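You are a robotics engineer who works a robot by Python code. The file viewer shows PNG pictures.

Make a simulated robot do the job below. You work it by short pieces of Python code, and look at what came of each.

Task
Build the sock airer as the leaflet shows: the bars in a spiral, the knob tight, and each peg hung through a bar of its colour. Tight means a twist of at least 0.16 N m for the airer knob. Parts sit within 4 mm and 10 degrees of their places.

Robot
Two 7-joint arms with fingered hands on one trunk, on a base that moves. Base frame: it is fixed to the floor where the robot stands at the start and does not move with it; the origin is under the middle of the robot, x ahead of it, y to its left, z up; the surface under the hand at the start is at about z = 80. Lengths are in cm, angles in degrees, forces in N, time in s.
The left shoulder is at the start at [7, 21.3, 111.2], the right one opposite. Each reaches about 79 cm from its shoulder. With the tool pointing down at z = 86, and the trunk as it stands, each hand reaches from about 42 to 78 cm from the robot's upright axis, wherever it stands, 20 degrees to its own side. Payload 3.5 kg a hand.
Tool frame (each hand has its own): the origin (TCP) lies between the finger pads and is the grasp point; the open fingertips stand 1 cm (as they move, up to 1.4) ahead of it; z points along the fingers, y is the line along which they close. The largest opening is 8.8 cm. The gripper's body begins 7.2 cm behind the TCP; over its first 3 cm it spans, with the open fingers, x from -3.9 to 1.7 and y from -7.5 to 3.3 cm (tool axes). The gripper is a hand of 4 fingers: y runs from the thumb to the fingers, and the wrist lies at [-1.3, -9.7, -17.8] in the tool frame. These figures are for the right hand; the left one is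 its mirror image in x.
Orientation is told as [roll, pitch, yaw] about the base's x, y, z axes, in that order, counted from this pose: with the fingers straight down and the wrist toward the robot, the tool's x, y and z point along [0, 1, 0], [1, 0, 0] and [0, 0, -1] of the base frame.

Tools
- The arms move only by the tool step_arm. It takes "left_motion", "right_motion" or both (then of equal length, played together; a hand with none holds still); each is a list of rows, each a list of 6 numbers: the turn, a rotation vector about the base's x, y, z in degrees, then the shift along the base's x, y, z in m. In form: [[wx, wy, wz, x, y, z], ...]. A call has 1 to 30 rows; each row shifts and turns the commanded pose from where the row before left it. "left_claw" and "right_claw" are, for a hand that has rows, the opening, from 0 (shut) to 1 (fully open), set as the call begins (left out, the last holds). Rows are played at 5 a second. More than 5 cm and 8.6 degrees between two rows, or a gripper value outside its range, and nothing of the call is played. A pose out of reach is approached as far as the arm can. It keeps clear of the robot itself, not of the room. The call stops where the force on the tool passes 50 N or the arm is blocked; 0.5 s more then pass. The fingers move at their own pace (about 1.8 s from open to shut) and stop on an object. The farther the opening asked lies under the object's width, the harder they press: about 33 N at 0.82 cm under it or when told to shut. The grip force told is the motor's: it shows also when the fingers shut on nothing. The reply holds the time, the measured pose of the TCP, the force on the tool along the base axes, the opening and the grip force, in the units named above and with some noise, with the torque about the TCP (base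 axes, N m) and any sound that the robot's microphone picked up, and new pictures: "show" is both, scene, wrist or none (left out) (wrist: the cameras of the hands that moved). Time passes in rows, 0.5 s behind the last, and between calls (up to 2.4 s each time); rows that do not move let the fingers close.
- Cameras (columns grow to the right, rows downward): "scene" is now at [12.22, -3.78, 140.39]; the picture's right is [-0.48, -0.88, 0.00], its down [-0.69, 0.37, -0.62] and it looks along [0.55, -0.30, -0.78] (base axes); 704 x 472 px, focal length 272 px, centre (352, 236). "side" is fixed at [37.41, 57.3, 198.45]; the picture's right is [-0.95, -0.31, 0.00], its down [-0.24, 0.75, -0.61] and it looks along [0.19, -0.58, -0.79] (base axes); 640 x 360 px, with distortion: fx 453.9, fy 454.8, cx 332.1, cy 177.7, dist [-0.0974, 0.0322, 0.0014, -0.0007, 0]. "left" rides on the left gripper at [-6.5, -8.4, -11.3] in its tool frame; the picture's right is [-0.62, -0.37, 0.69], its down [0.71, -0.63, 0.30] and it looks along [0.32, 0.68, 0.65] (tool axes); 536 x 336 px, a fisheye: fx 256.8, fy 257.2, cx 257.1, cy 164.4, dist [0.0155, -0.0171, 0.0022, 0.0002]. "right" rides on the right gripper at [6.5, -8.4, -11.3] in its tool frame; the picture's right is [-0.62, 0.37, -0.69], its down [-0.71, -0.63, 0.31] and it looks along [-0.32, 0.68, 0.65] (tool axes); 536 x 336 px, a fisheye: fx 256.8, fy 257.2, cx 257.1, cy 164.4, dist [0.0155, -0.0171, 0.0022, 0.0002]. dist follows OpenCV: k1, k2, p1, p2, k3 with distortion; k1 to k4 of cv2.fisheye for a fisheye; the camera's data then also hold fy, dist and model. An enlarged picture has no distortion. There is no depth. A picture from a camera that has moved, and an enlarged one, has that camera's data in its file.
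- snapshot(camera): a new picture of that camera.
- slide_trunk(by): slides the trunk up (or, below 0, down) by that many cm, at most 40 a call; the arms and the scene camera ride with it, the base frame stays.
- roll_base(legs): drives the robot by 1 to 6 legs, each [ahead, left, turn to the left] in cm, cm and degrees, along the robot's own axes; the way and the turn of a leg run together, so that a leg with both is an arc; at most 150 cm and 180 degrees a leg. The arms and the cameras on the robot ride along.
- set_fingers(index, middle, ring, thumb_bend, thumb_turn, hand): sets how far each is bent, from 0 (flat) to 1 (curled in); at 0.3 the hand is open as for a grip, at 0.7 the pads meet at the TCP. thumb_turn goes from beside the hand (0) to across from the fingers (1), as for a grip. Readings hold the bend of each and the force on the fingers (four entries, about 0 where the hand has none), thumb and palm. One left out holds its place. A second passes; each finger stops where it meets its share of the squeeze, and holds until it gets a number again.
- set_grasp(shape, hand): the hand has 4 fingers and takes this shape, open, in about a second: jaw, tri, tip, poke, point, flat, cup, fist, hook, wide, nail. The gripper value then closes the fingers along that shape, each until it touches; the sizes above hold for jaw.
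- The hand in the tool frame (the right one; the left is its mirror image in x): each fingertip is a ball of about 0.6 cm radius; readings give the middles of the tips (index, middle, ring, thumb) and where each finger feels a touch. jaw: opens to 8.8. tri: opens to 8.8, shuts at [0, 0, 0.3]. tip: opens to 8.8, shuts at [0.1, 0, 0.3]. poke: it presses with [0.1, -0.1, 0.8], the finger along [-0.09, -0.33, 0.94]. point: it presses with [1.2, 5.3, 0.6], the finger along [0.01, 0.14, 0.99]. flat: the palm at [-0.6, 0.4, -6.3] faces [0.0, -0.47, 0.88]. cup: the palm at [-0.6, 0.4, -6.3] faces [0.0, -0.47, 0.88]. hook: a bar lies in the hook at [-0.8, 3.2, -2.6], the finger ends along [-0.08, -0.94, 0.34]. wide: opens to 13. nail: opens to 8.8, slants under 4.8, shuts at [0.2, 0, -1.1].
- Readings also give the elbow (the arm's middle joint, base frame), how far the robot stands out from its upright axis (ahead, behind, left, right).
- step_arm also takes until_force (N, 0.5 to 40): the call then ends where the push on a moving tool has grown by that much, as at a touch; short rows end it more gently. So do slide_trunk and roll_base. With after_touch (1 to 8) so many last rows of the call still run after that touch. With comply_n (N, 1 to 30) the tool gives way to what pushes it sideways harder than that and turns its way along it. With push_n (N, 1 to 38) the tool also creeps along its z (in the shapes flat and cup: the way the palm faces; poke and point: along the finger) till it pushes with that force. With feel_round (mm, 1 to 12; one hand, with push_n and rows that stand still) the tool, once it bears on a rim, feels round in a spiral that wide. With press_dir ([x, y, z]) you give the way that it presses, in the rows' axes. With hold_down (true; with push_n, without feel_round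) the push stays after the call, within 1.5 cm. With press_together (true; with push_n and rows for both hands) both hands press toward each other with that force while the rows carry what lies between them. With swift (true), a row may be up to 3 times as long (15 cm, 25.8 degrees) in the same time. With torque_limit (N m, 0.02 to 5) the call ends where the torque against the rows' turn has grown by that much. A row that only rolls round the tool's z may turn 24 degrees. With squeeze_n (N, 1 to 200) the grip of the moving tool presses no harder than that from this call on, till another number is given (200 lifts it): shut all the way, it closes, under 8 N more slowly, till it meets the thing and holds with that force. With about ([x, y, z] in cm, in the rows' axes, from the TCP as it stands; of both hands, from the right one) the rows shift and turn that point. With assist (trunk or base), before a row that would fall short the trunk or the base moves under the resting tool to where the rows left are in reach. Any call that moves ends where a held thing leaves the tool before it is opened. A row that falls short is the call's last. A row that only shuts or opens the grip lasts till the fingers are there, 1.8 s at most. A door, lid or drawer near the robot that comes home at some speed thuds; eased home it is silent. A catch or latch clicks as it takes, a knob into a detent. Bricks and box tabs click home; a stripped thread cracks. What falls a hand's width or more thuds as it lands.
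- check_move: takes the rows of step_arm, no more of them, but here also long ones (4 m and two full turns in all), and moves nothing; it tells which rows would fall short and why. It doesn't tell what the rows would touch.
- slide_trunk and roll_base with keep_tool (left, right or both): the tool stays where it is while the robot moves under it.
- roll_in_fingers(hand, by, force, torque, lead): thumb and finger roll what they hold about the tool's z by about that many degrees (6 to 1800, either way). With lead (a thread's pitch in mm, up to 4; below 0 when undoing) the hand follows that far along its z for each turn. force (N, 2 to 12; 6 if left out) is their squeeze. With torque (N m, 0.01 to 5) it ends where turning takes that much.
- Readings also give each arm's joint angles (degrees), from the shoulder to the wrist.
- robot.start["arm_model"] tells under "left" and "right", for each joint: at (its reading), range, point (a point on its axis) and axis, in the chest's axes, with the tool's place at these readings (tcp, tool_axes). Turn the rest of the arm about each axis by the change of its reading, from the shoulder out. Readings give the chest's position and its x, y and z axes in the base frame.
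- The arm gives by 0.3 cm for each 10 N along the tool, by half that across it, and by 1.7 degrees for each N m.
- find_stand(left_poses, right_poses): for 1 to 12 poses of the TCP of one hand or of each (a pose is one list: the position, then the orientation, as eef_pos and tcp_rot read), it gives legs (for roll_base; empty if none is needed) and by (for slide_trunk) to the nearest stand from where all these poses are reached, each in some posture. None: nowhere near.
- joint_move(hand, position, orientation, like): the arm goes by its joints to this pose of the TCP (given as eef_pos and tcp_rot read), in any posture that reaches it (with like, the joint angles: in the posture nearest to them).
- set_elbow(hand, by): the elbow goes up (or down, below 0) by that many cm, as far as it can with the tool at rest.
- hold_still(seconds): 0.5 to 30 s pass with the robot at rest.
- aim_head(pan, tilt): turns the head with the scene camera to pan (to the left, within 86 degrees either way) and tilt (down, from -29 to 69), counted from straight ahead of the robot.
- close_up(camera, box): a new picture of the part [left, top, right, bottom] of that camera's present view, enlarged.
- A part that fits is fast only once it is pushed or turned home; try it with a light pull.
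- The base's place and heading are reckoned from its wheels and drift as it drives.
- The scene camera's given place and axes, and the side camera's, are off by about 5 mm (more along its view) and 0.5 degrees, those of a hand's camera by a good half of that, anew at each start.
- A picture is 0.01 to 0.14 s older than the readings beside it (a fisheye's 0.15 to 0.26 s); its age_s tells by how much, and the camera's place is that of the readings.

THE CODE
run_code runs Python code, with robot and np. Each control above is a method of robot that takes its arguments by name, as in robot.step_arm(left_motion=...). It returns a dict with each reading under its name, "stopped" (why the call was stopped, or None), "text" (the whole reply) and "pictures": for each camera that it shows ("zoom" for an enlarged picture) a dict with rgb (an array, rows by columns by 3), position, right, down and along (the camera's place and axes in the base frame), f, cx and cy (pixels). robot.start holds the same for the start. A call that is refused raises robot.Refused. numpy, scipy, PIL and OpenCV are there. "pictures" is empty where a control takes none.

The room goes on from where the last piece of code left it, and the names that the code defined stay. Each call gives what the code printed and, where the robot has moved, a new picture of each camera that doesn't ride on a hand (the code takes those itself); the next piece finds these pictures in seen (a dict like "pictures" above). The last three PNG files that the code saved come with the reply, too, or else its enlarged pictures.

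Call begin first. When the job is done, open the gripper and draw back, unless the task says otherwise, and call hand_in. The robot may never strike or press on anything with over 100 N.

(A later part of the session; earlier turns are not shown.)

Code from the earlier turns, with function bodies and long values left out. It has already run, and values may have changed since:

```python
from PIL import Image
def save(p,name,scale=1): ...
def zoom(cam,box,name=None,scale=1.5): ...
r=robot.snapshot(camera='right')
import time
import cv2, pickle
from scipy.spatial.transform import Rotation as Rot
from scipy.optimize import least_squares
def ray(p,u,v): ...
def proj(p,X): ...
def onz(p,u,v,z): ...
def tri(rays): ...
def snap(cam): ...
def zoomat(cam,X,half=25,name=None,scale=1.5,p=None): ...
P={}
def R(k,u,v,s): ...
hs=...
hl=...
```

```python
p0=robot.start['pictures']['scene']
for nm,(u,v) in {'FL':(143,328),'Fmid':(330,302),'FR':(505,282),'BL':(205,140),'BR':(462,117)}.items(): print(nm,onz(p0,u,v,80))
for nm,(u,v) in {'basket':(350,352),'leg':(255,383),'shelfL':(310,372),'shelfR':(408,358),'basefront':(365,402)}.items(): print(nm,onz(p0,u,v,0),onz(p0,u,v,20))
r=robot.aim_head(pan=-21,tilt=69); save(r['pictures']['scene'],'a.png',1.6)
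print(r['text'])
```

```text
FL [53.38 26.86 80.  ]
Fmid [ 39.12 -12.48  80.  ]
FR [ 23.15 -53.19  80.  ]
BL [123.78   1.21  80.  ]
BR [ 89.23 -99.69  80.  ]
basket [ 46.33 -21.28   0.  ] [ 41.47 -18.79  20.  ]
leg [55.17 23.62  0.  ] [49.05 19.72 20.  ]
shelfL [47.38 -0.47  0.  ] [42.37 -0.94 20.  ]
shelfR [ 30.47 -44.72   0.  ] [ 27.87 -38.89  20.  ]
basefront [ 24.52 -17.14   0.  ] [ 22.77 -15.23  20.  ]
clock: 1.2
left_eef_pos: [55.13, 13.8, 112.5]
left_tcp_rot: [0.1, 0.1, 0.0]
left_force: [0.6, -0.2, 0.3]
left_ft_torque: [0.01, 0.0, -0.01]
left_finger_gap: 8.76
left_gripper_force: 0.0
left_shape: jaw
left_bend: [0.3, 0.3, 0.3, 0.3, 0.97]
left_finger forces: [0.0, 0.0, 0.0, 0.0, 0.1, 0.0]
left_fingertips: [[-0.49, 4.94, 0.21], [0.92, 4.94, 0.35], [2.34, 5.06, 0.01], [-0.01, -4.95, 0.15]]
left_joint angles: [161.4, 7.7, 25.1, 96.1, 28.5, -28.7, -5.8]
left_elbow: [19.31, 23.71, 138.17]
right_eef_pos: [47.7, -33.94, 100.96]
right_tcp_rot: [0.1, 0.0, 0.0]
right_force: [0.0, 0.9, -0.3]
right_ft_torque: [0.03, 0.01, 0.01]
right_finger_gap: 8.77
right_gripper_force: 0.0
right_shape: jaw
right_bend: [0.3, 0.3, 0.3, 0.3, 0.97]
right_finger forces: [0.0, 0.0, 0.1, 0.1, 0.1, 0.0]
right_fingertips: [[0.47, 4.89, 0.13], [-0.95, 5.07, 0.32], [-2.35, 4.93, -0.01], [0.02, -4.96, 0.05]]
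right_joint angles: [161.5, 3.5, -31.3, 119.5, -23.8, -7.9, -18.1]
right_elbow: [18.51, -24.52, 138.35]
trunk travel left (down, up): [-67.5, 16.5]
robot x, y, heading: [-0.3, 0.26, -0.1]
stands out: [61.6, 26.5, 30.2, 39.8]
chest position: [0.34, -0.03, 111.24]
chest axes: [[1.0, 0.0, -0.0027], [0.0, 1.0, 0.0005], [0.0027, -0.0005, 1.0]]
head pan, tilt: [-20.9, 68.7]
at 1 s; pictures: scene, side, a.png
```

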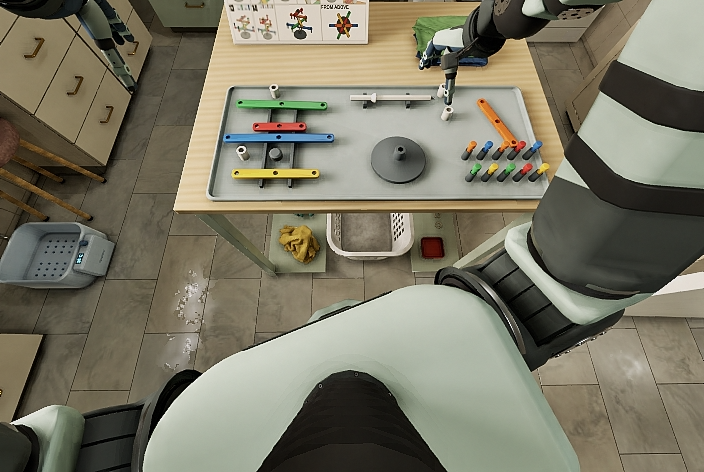

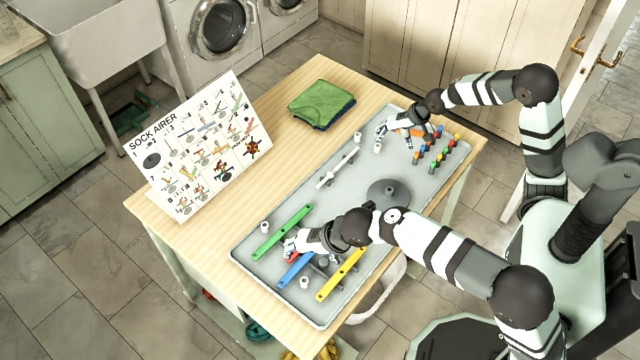

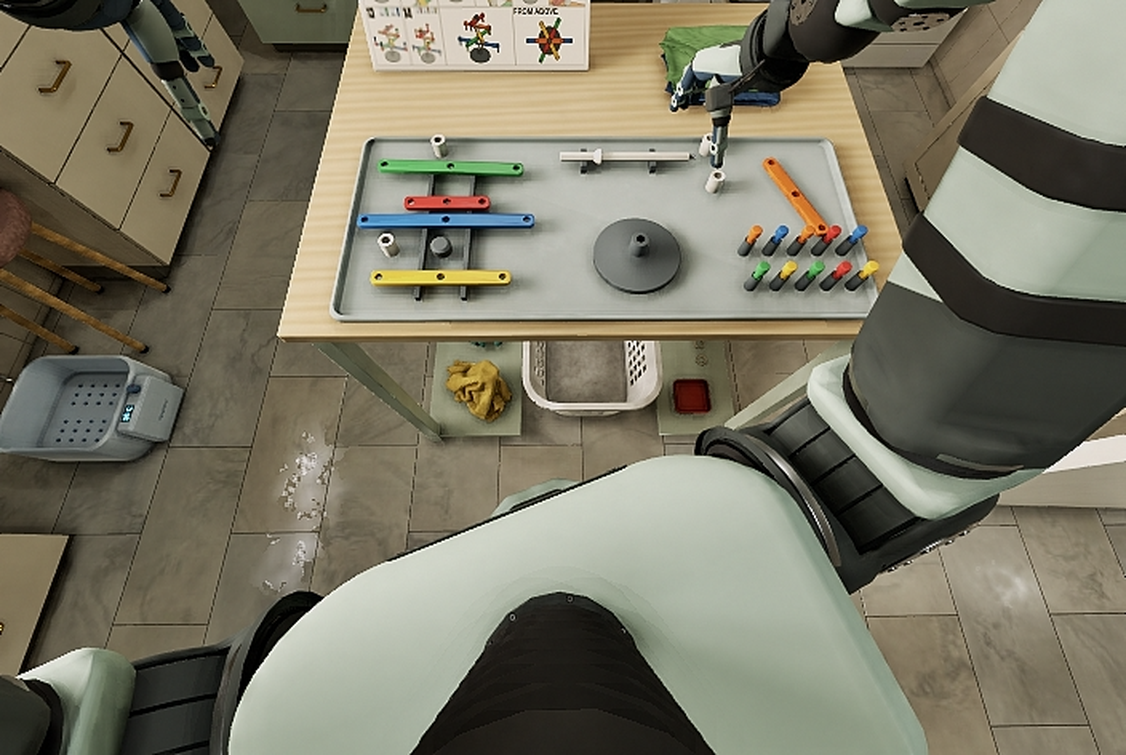

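```python
R0=np.array([[0,1,0],[1,0,0],[0,0,-1.]]).T
def eul2R(e): return Rot.from_euler('xyz',e,degrees=True).as_matrix()@R0
def R2eul(Rm): return Rot.from_matrix(Rm@R0.T).as_euler('xyz',degrees=True)
def Rz(a): return Rot.from_euler('z',a,degrees=True).as_matrix()
def Rx(a): return Rot.from_euler('x',a,degrees=True).as_matrix()
def Ry(a): return Rot.from_euler('y',a,degrees=True).as_matrix()
r=robot.roll_base(legs=[[0,0,-21],[3,-6,0]])
LAST=r
print(r['text'])
r=robot.aim_head(pan=0,tilt=55); LAST=r
```

```text
clock: 4.0
left_eef_pos: [57.21, -13.16, 112.53]
left_tcp_rot: [0.1, 0.1, -20.7]
left_force: [0.9, -0.6, 0.5]
left_ft_torque: [-0.03, 0.03, 0.04]
left_finger_gap: 8.76
left_gripper_force: 0.0
left_shape: jaw
left_bend: [0.3, 0.3, 0.3, 0.3, 0.97]
left_finger forces: [0.1, 0.1, 0.0, 0.1, 0.0, 0.0]
left_fingertips: [[-0.49, 4.94, 0.21], [0.92, 4.94, 0.35], [2.34, 5.06, 0.01], [-0.01, -4.95, 0.15]]
left_joint angles: [161.5, 7.7, 25.1, 96.2, 28.5, -28.7, -5.8]
left_elbow: [26.77, 9.4, 138.08]
right_eef_pos: [33.31, -54.95, 101.03]
right_tcp_rot: [0.1, 0.1, -20.8]
right_force: [-0.4, -0.2, 0.8]
right_ft_torque: [-0.01, 0.0, 0.0]
right_finger_gap: 8.77
right_gripper_force: 0.1
right_shape: jaw
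right_bend: [0.3, 0.3, 0.3, 0.3, 0.97]
right_finger forces: [0.0, 0.0, 0.0, 0.0, 0.0, 0.1]
right_fingertips: [[0.47, 4.89, 0.13], [-0.95, 5.07, 0.32], [-2.35, 4.93, -0.01], [0.02, -4.96, 0.05]]
right_joint angles: [161.6, 3.5, -31.4, 119.6, -23.8, -7.9, -18.1]
right_elbow: [9.45, -36.3, 138.39]
trunk travel left (down, up): [-67.5, 16.5]
robot x, y, heading: [0.94, -6.83, -20.7]
stands out: [61.5, 26.5, 30.2, 39.8]
chest position: [1.03, -6.54, 111.29]
chest axes: [[0.9357, -0.3527, -0.0026], [0.3527, 0.9357, 0.0005], [0.0022, -0.0014, 1.0]]
head pan, tilt: [-20.9, 68.7]
at 5 s; pictures: scene, side
```

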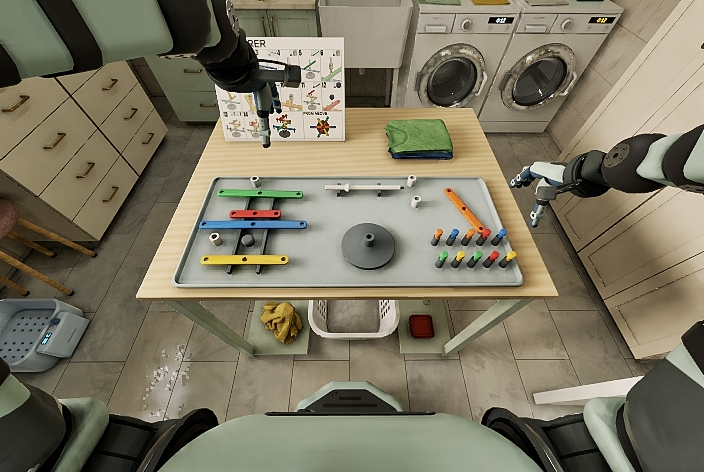

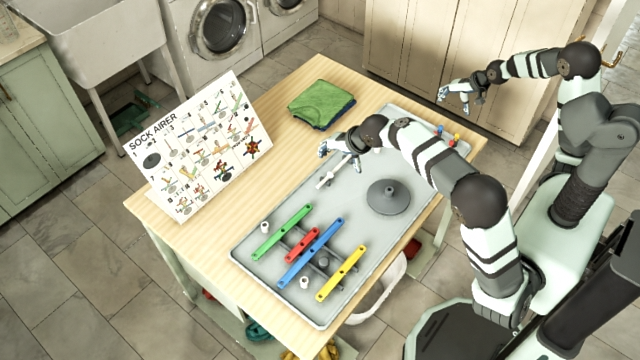

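```python
RW=Rz(-20.7); OW=np.array([0.94,-6.83,0])
def B2W(p): return (np.asarray(p,float)-OW)@RW
def W2B(p): return np.asarray(p,float)@RW.T+OW
CAL={c:np.zeros(6) for c in ['scene','side','left','right']}
def towpic(p,cam):
    q=dict(p); q['cam']=cam
    M=RW.T@np.array([p['right'],p['down'],p['along']]).T
    U,S,Vt=np.linalg.svd(M); M=U@Vt
    q['M0']=M; q['p0']=B2W(p['position']); return applycal(q)
def applycal(q,c=None):
    c=CAL[q['cam']] if c is None else c
    M=q['M0']@Rot.from_rotvec(np.radians(c[3:6])).as_matrix()
    q['position']=q['p0']+q['M0']@c[:3]; q['right'],q['down'],q['along']=M.T
    return q
def snap(cam,name=None,scale=2):
    p=towpic(robot.snapshot(camera=cam)['pictures'][cam],cam)
    if name: save(p,name,scale)
    return p
def zoom(cam,box,name=None,scale=1.5):
    p=towpic(robot.close_up(camera=cam,box=box)['pictures']['zoom'],cam)
    if name: save(p,name,scale)
    return p
def pose(h,r=None):
    r=r or LAST
    return B2W(r[h+'_eef_pos']), RW.T@eul2R(r[h+'_tcp_rot'])
def force(h,r=None):
    r=r or LAST
    return np.array(r[h+'_force'])@RW, np.array(r[h+'_ft_torque'])@RW
def st(h,r=None):
    r=r or LAST; p,Rm=pose(h,r); f,t=force(h,r)
    print(h,'pos',p,'eul',R2eul(Rm).round(1),'F',f.round(1),'T',t.round(2),'gap',r[h+'_finger_gap'],'grip',r[h+'_gripper_force'],'ff',r[h+'_finger forces'],'| stop:',r.get('stopped'))
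    for l in r['text'].split('\n'):
        if not any(l.startswith(s) for s in ['clock','left_','right_','trunk travel','robot x','stands out','chest ','head pan']): print('   >',l)
def mkrows(p0,Ra,p1,Rb,step=3.0,rstep=7.0,n=None):
    dp=np.asarray(p1,float)-p0; rv=Rot.from_matrix(Rb@Ra.T).as_rotvec(degrees=True)
    n=n or max(1,int(np.ceil(max(np.linalg.norm(dp)/step,np.linalg.norm(rv)/rstep)-1e-6)))
    return [list(RW@rv/n)+list(RW@dp/n/100)]*n
def do(fn,**kw):
    global LAST
    r=getattr(robot,fn)(**kw); LAST=r; return r
def play(h,rows,claw=None,**kw):
    r=None
    for i in range(0,len(rows),30):
        k=dict(kw); k[h+'_motion']=[[float(x) for x in row] for row in rows[i:i+30]]
        if claw is not None and i==0: k[h+'_claw']=float(claw)
        r=do('step_arm',**k)
        if r['stopped']: break
    return r
def move(h,p=None,Rm=None,step=3.0,rstep=7.0,claw=None,hold=0,**kw):
    p0,Ra=pose(h); p=p0 if p is None else np.asarray(p,float); Rm=Ra if Rm is None else Rm
    return play(h,mkrows(p0,Ra,p,Rm,step,rstep)+[[0]*6]*hold,claw,**kw)
def rel(h,dp=(0,0,0),rv=(0,0,0),step=3.0,rstep=7.0,claw=None,hold=0,**kw):
    return play(h,mkrows(np.zeros(3),np.eye(3),dp,Rot.from_rotvec(rv,degrees=True).as_matrix(),step,rstep)+[[0]*6]*hold,claw,**kw)
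def chk(h,poses):
    p0,Ra=pose(h); rows=[]
    for p,Rm in poses:
        rows+=mkrows(p0,Ra,p,Rm,n=1); p0,Ra=np.asarray(p,float),Rm
    return robot.check_move(**{h+'_motion':[[float(x) for x in row] for row in rows]})['text']
for i in range(4):
    do('hold_still',seconds=0.5); print(LAST['left_eef_pos'],LAST['left_tcp_rot'],LAST['right_eef_pos'],LAST['right_tcp_rot'],LAST['robot x, y, heading'])
    for c in ['left','scene']:
        p=robot.snapshot(camera=c)['pictures'][c]; print(c,p['position'].tolist(),p['right'].tolist(),p['along'].tolist())
st('left');st('right')
p=zoom('scene',[170,160,540,300],'a.png',2)
```

```text
[57.28, -13.1, 112.53] [0.1, 0.1, -20.6] [33.36, -54.94, 101.01] [0.1, 0.1, -20.7] [0.93, -6.81, -20.6]
left [47.23, -16.21, 123.85] [-0.5641, -0.4482, -0.6935] [0.7529, 0.0653, -0.6548]
scene [12.7, -11.05, 139.94] [-0.3509, -0.9364, -0.0005] [0.5362, -0.2005, -0.82]
[57.28, -13.1, 112.53] [0.1, 0.1, -20.6] [33.36, -54.94, 101.01] [0.1, 0.1, -20.7] [0.93, -6.81, -20.6]
left [47.23, -16.21, 123.85] [-0.5641, -0.4482, -0.6935] [0.753, 0.0653, -0.6548]
scene [12.7, -11.04, 139.94] [-0.3509, -0.9364, -0.0005] [0.5362, -0.2005, -0.82]
[57.28, -13.1, 112.53] [0.1, 0.1, -20.6] [33.36, -54.94, 101.01] [0.1, 0.1, -20.7] [0.93, -6.81, -20.6]
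left [47.23, -16.21, 123.85] [-0.5641, -0.4482, -0.6935] [0.753, 0.0653, -0.6548]
scene [12.7, -11.04, 139.94] [-0.3509, -0.9364, -0.0005] [0.5362, -0.2005, -0.82]
[57.28, -13.1, 112.53] [0.1, 0.1, -20.6] [33.36, -54.94, 101.01] [0.1, 0.1, -20.7] [0.93, -6.81, -20.6]
left [47.23, -16.21, 123.85] [-0.5641, -0.4481, -0.6935] [0.753, 0.0653, -0.6548]
scene [12.7, -11.04, 139.94] [-0.3509, -0.9364, -0.0005] [0.5362, -0.2005, -0.82]
left pos [ 54.92  14.05 112.53] eul [0.1 0.1 0.1] F [-0.5  0.9 -0.7] T [-0.02 -0.03  0.  ] gap 8.76 grip 0.1 ff [0.1, 0.0, 0.1, 0.1, 0.0, 0.0] | stop: None
right pos [ 47.33 -33.54 101.01] eul [0.1 0.1 0. ] F [0.3 0.6 0.4] T [-0.01  0.02  0.02] gap 8.77 grip 0.1 ff [0.0, 0.0, 0.0, 0.0, 0.1, 0.1] | stop: None
at 7 s; pictures: scene, side, a.png
```

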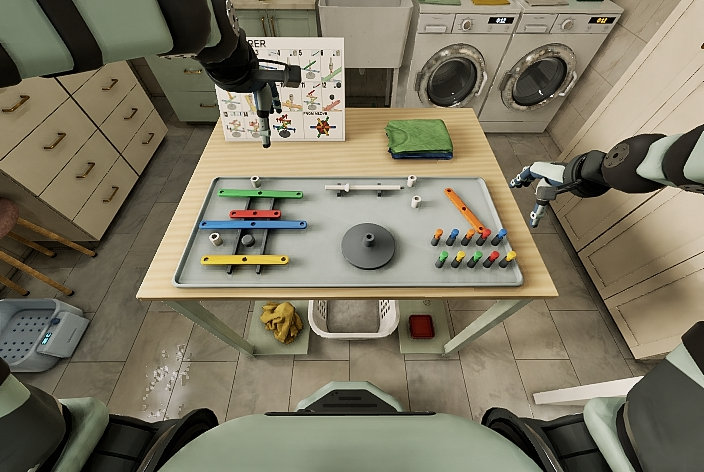

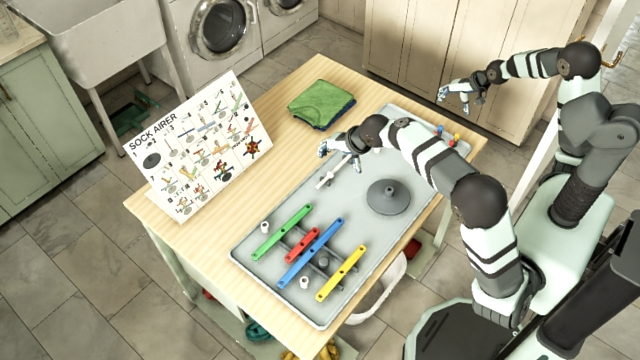

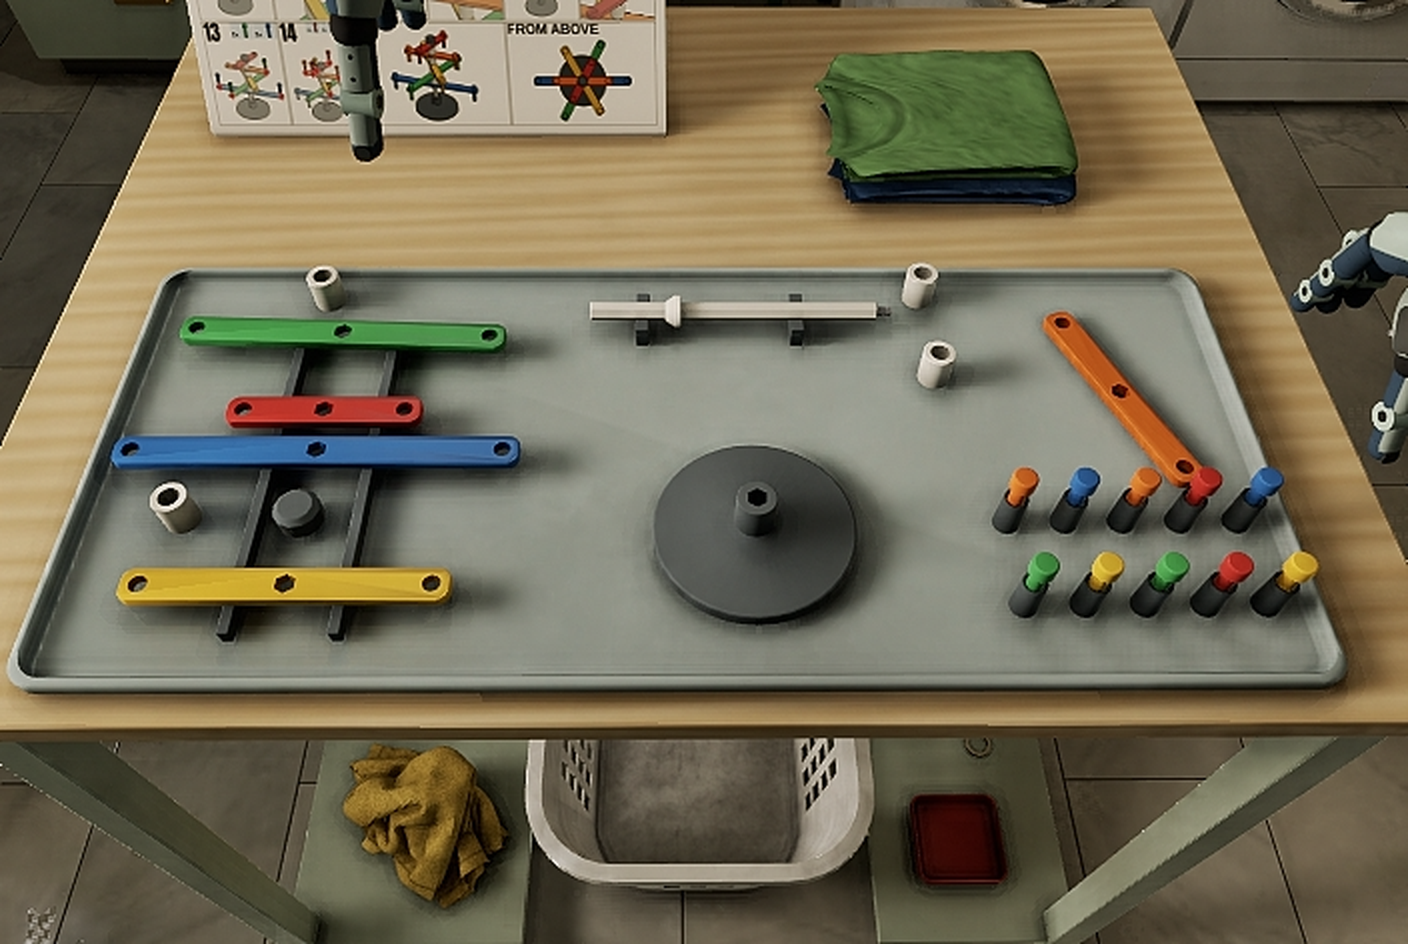

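```python
from scipy import ndimage as ndi
P['sA']=p
def RZ(p,u,v,s,z): return onz(p,(u+.5)/s-.5,(v+.5)/s-.5,z)
F={}
for k,(u,v,z) in {'g0':(195,328,83.3),'g2':(490,333,83.3),'g1':(343,330,83.3),'r0':(242,409,83.3),'r1':(324,409,83.3),'r2':(404,409,83.3),'b0':(129,449,83.3),'b1':(316,449,83.3),'b2':(502,450,83.3),'y0':(137,584,83.3),'y1':(284,583,83.3),'y2':(431,583,83.3),
  'sp0':(169,493,83.3),'sp1':(322,275,83.3),'sp2':(921,272,83.3),'sp3':(939,351,83.3),'o0':(1059,322,81.3),'o1':(1120,391,81.3),'o2':(1184,467,81.3),'sock':(757,496,84.7)}.items():
    F[k]=RZ(p,u,v,2,z); print(k,F[k])
def ortho(p,c,half,res=0.01,ex=(0,-1,0),ey=(-1,0,0)):
    # image right = ex, image down = ey
    hx,hy=(half,half) if np.isscalar(half) else half
    a=np.arange(-hx,hx+res/2,res); b=np.arange(-hy,hy+res/2,res); A,B=np.meshgrid(a,b)
    X=np.asarray(c,float)+A[...,None]*np.asarray(ex,float)+B[...,None]*np.asarray(ey,float)
    uv=(proj(p,X.reshape(-1,3))-0.5).reshape(A.shape+(2,)).astype(np.float32)
    return cv2.remap(p['rgb'].astype(np.uint8),uv[...,0],uv[...,1],cv2.INTER_CUBIC)
def inview(p,X,m=20):
    q=np.asarray(X)-p['position']
    if q@p['along']<0.45*np.linalg.norm(q): return False
    u,v=proj(p,X); H,W=p['rgb'].shape[:2]; return m<u<W-m and m<v<H-m
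def zoomat(cam,X,rad=2.0,name=None,scale=1.5,p=None):
    p=p or snap(cam); u,v=proj(p,X); H,W=p['rgb'].shape[:2]
    half=max(rad*p['f']/np.linalg.norm(np.asarray(X)-p['position']),{'scene':39,'side':30}.get(cam,28))
    hw=half*(W/H if cam in('scene','side') else 1)
    box=[max(0,u-hw),max(0,v-half),min(W,u+hw),min(H,v+half)]
    return zoom(cam,[int(round(b)) for b in box],name,scale)
def grid(ims,name,cols=5,labels=None):
    h=max(i.shape[0] for i in ims); w=max(i.shape[1] for i in ims); rows=(len(ims)+cols-1)//cols
    G=np.zeros((rows*h,min(cols,len(ims))*w,3),np.uint8)
    for i,im in enumerate(ims):
        im=np.ascontiguousarray(im).copy()
        if labels: cv2.putText(im,str(labels[i]),(3,16),0,0.55,(255,0,255),2)
        G[(i//cols)*h:(i//cols)*h+im.shape[0],(i%cols)*w:(i%cols)*w+im.shape[1]]=im
    Image.fromarray(G).save(name)
t=time.time(); ims=[]; ps=snap('scene')
for k in F:
    q=zoomat('scene',F[k],p=ps); ims.append(ortho(q,F[k],1.5,0.0125))
print(time.time()-t,q['f'],q['rgb'].shape)
grid(ims,'a.png',5,list(F))
```

```text
g0 [67.28 37.84 83.3 ]
g2 [66.81 15.6  83.3 ]
g1 [67.1  26.67 83.3 ]
r0 [59.41 32.32 83.3 ]
r1 [59.42 26.51 83.3 ]
r2 [59.43 20.85 83.3 ]
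b0 [55.82 39.2  83.3 ]
b1 [55.85 26.33 83.3 ]
b2 [55.8  13.51 83.3 ]
y0 [45.14 35.33 83.3 ]
y1 [45.23 26.1  83.3 ]
y2 [45.26 16.84 83.3 ]
sp0 [52.13 35.37 83.3 ]
sp1 [73.   29.48 83.3 ]
sp2 [ 73.44 -17.47  83.3 ]
sp3 [ 65.07 -17.77  83.3 ]
o0 [ 70.01 -28.19  81.3 ]
o1 [ 62.94 -31.3   81.3 ]
o2 [ 55.94 -34.17  81.3 ]
sock [51.01 -3.8  84.7 ]
17.867598295211792 1647.5 (472, 704, 3)
at 7 s; pictures: a.png
```

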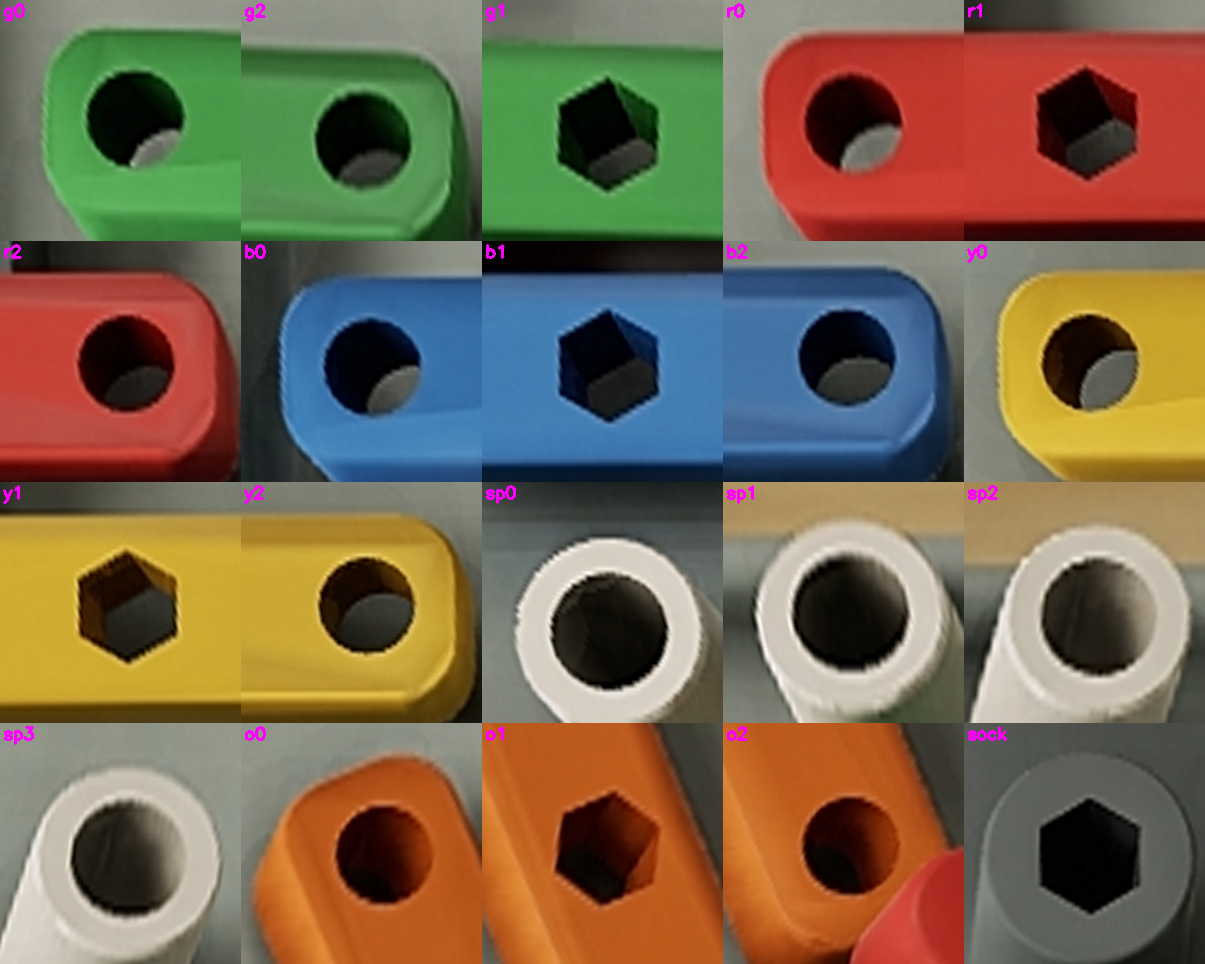

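```python
def outline(kind,r,ang=0,n=72):
    # in W xy; hex: r = half across flats, ang = direction of a vertex
    if kind=='c':
        t=np.linspace(0,2*np.pi,n,endpoint=False); N=np.c_[np.cos(t),np.sin(t)]; return r*N,N
    Ps=[];Ns=[]
    for i in range(6):
        a=np.radians(ang+30+60*i); nn=np.array([np.cos(a),np.sin(a)]); tt=np.array([-nn[1],nn[0]])
        for s in np.linspace(-.8,.8,n//6): Ps.append(r*nn+tt*s*r*np.tan(np.pi/6)); Ns.append(nn)
    return np.array(Ps),np.array(Ns)
def fit(p,c,kind,r,ang=0,search=0.9,res=0.0125,show=False,arc=None):
    half=search+r*1.2+0.2
    im=ortho(p,c,half,res,ex=(1,0,0),ey=(0,1,0)); n=im.shape[0]; c0=(n-1)/2
    half=np.arange(-half,half+res/2,res)[0]*-1; c0=half/res
    g=cv2.GaussianBlur(im.astype(np.float32),(0,0),1.5)
    gx=cv2.Sobel(g,cv2.CV_32F,1,0)/8; gy=cv2.Sobel(g,cv2.CV_32F,0,1)/8
    Ps,Ns=outline(kind,r,ang); m=int(search/res); S=np.zeros((2*m+1,2*m+1))
    if arc is not None:
        keep=Ns@np.array([np.cos(np.radians(arc[0])),np.sin(np.radians(arc[0]))])>np.cos(np.radians(arc[1])); Ps=Ps[keep];Ns=Ns[keep]
    for q,nn in zip(Ps,Ns):
        i=int(round(c0+q[1]/res)); j=int(round(c0+q[0]/res))
        a=gx[i-m:i+m+1,j-m:j+m+1]; b=gy[i-m:i+m+1,j-m:j+m+1]
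        d=np.linalg.norm(a*nn[0]+b*nn[1],axis=2); e=np.linalg.norm(-a*nn[1]+b*nn[0],axis=2)
        S+=np.sqrt(np.maximum(d-e,0))
    i,j=np.unravel_index(S.argmax(),S.shape); x=np.array([(j-m)*res,(i-m)*res,r,ang]); 
    for w in (0.07,0.045):
        Ps,Ns=outline(kind,x[2],x[3])
        if arc is not None: Ps=Ps[keep];Ns=Ns[keep]
        s=np.arange(-w,w+1e-6,res/4); Q=(x[:2]+Ps)[:,None]+s[None,:,None]*Ns[:,None]
        co=[c0+Q[...,1]/res,c0+Q[...,0]/res]
        D=np.sqrt(sum((ndi.map_coordinates(gx[...,k],co,order=3)*Ns[:,None,0]+ndi.map_coordinates(gy[...,k],co,order=3)*Ns[:,None,1])**2 for k in range(3)))
        k=D.argmax(1); ok=(k>0)&(k<len(s)-1)&(D.max(1)>1.5); E=Q[np.arange(len(k)),k]
        if ok.sum()<10: return None
        def rs(y):
            if kind=='c': return np.linalg.norm(E[ok]-y[:2],axis=1)-y[2]
            P2,N2=outline(kind,y[2],y[3])
            if arc is not None: N2=N2[keep]
            return ((E[ok]-y[:2])*N2[ok]).sum(1)-y[2]
        o=least_squares(rs,x,loss='soft_l1',f_scale=0.008); x=o.x; e=rs(x)
    q=(np.abs(e)<0.02).sum()/len(Ps)
    X=np.array(c,float)+[x[0],x[1],0]
    out=dict(X=X,r=x[2],ang=x[3],q=q,uv=proj(p,X),p={k:v for k,v in p.items() if k!='rgb'})
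    if show:
        im=im.copy()
        for pt in outline(kind,x[2],x[3])[0]: cv2.circle(im,(int(round(c0+(x[0]+pt[0])/res)),int(round(c0+(x[1]+pt[1])/res))),1,(255,0,255),-1)
        out['im']=im.transpose(1,0,2)[::-1,::-1]
    return out
SH={k:('c',0.6,0) for k in F}
for k in ['r1','b1','y1','sock']: SH[k]=('h',0.62,0)
SH['g1']=('h',0.62,-1); SH['o1']=('h',0.62,-7)
for i in range(4): SH['sp%d'%i]=('c',0.725,0)
OBS=[]
def observe(cam,keys,tag,name=None,search=0.9,quiet=False):
    ps=snap(cam); ims=[];lab=[]; out={}
    for k in keys:
        if not inview(ps,F[k]): continue
        try: q=zoomat(cam,F[k],p=ps)
        except robot.Refused as e: print(e); continue
        if q['f']<400: continue
        o=fit(q,F[k],*SH[k],show=True,search=search)
        if o is None: continue
        ims.append(o.pop('im')); lab.append('%s %.2f'%(k,o['q']))
        if o['q']>0.6 and abs(o['r']-SH[k][1])<0.04: o['k']=k;o['tag']=tag; OBS.append(o); out[k]=o
        if not quiet: print(k,o['X'],'r %.3f ang %.1f q %.2f'%(o['r'],o['ang'],o['q']))
    if name and ims: grid(ims,name,5,lab)
    return out
observe('scene',list(F),'s0','a.png');
print(chk('left',[([52,38,100],eul2R([0,0,0]))]))
print(chk('right',[([52,-20,102],eul2R([0,0,0]))]))
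```

```text
g0 [67.29 37.66 83.3 ] r 0.605 ang 0.0 q 0.94
g2 [66.56 15.58 83.3 ] r 0.601 ang 0.0 q 1.00
g1 [66.92 26.6  83.3 ] r 0.618 ang -1.4 q 0.97
r0 [59.37 32.19 83.3 ] r 0.605 ang 0.0 q 0.97
r1 [59.38 26.48 83.3 ] r 0.615 ang 0.6 q 1.00
r2 [59.4  20.77 83.3 ] r 0.600 ang 0.0 q 1.00
b0 [55.74 39.06 83.3 ] r 0.602 ang 0.0 q 0.99
b1 [55.79 26.25 83.3 ] r 0.616 ang 0.4 q 0.99
b2 [55.84 13.47 83.3 ] r 0.601 ang 0.0 q 1.00
y0 [45.12 35.26 83.3 ] r 0.600 ang 0.0 q 1.00
y1 [45.18 26.01 83.3 ] r 0.613 ang 0.5 q 1.00
y2 [45.21 16.77 83.3 ] r 0.598 ang 0.0 q 1.00
sp0 [51.77 35.28 83.3 ] r 0.727 ang 0.0 q 1.00
sp1 [72.88 29.39 83.3 ] r 0.728 ang 0.0 q 0.99
sp2 [ 73.26 -17.65  83.3 ] r 0.723 ang 0.0 q 1.00
sp3 [ 64.87 -17.86  83.3 ] r 0.720 ang 0.0 q 1.00
o0 [ 69.86 -28.47  81.3 ] r 0.604 ang 0.0 q 1.00
o1 [ 62.88 -31.37  81.3 ] r 0.620 ang -6.9 q 1.00
o2 [ 55.9  -34.26  81.3 ] r 0.604 ang 0.0 q 1.00
sock [50.85 -3.87 84.7 ] r 0.627 ang 0.5 q 1.00
every row is in reach
left fingertips at the last pose, as now bent (base frame): [[67.3, 8.2, 99.9], [67.9, 9.5, 99.8], [68.4, 10.8, 100.1], [58.2, 12.2, 100.0]]
every row is in reach
right fingertips at the last pose, as now bent (base frame): [[47.2, -45.2, 101.9], [46.8, -46.5, 101.8], [46.3, -47.8, 102.1], [37.7, -42.1, 102.0]]
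at 7 s; pictures: scene, side, a.png
```

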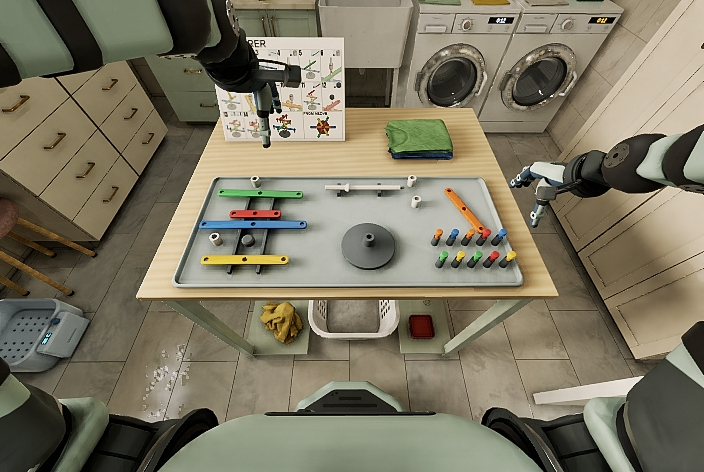

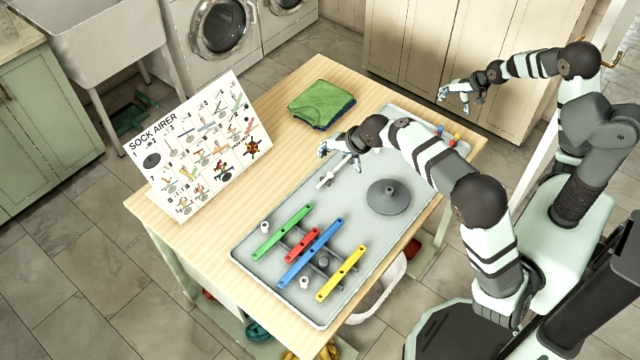

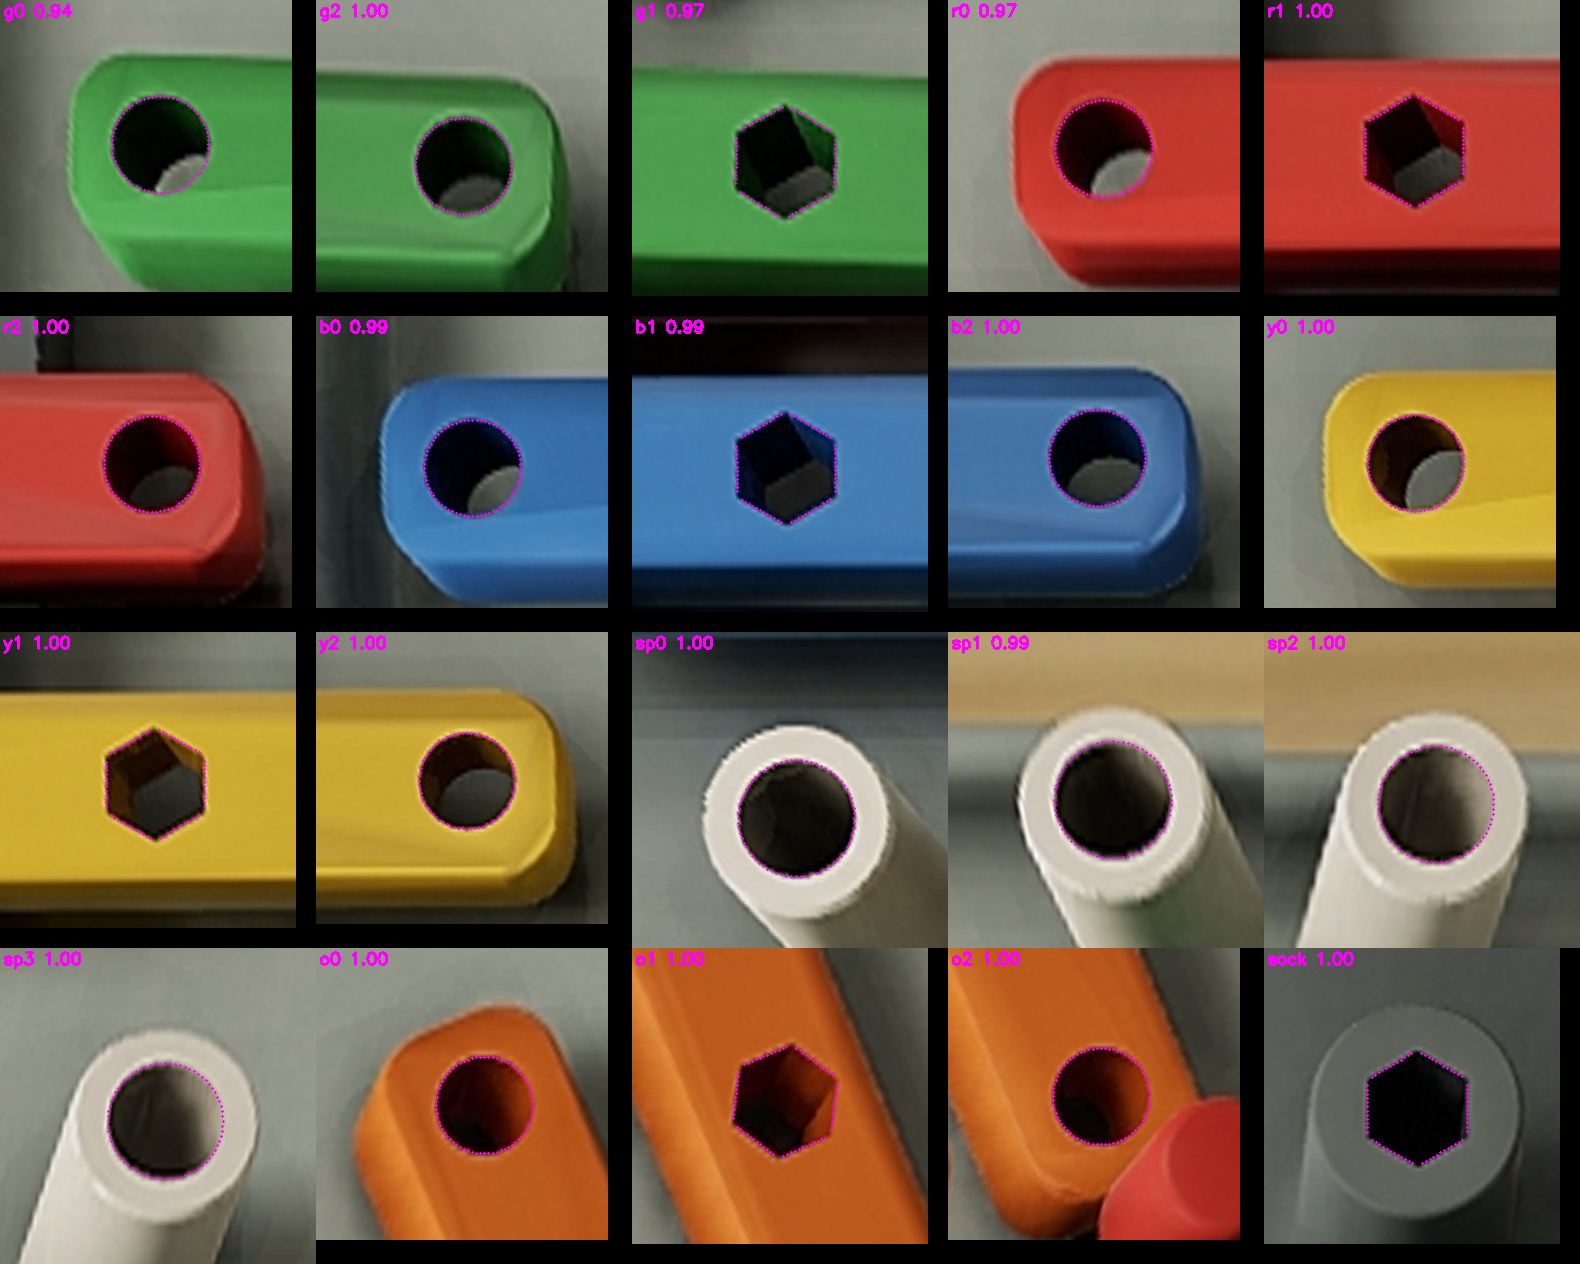

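```python
for o in OBS: F[o['k']]=o['X'].copy()
D=lambda yaw=0,pitch=0,roll=0: eul2R([roll,pitch,yaw])
move('left',[56,36,100],D(0),hold=2); st('left')
move('right',[52,-30,100],D(0),hold=2); st('right')
observe('left',list(F),'l0','a.png',search=1.2)
observe('right',list(F),'r0','b.png',search=1.2);
```

```text
left pos [55.8  36.15 99.95] eul [-0.   0.1  0.1] F [-0.5 -0.4 -0.3] T [-0.04 -0.    0.02] gap 8.76 grip 0.1 ff [0.0, 0.0, 0.0, 0.0, 0.0, 0.0] | stop: None
   > left joints allow a turn about the tool's z of: [110.0, -110.0]
right pos [ 51.89 -30.13 100.02] eul [ 0.   0.1 -0.1] F [ 0.2 -0.2  0.1] T [ 0.02 -0.02  0.  ] gap 8.77 grip 0.0 ff [0.0, 0.0, 0.1, 0.1, 0.0, 0.0] | stop: None
   > right joints allow a turn about the tool's z of: [50.0, -100.0]
g0 [67.35 37.27 83.3 ] r 0.603 ang 0.0 q 1.00
g2 [66.71 15.11 83.3 ] r 0.601 ang 0.0 q 1.00
g1 [67.03 26.2  83.3 ] r 0.618 ang -1.5 q 0.97
r0 [59.44 31.85 83.3 ] r 0.603 ang 0.0 q 0.88
r1 [59.48 26.12 83.3 ] r 0.617 ang 0.5 q 1.00
r2 [59.52 20.38 83.3 ] r 0.600 ang 0.0 q 1.00
b0 [55.8  38.75 83.3 ] r 0.604 ang 0.0 q 0.97
b1 [55.89 25.91 83.3 ] r 0.618 ang 0.4 q 1.00
b2 [55.97 13.04 83.3 ] r 0.600 ang 0.0 q 1.00
y0 [45.16 35.02 83.3 ] r 0.602 ang 0.0 q 1.00
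sp0 [51.39 34.66 83.3 ] r 0.743 ang 0.0 q 1.00
sp1 [72.84 28.53 83.3 ] r 0.739 ang 0.0 q 0.93
sp2 [ 72.91 -18.7   83.3 ] r 0.730 ang 0.0 q 0.22
sp3 [ 64.67 -18.95  83.3 ] r 0.737 ang 0.0 q 0.19
o0 [ 69.88 -29.48  81.3 ] r 0.592 ang 0.0 q 0.32
o1 [ 62.83 -31.92  81.3 ] r 0.616 ang -7.2 q 0.29
o2 [ 54.81 -35.19  81.3 ] r 0.602 ang 0.0 q 0.29
at 12 s; pictures: scene, side, a.png, b.png
```

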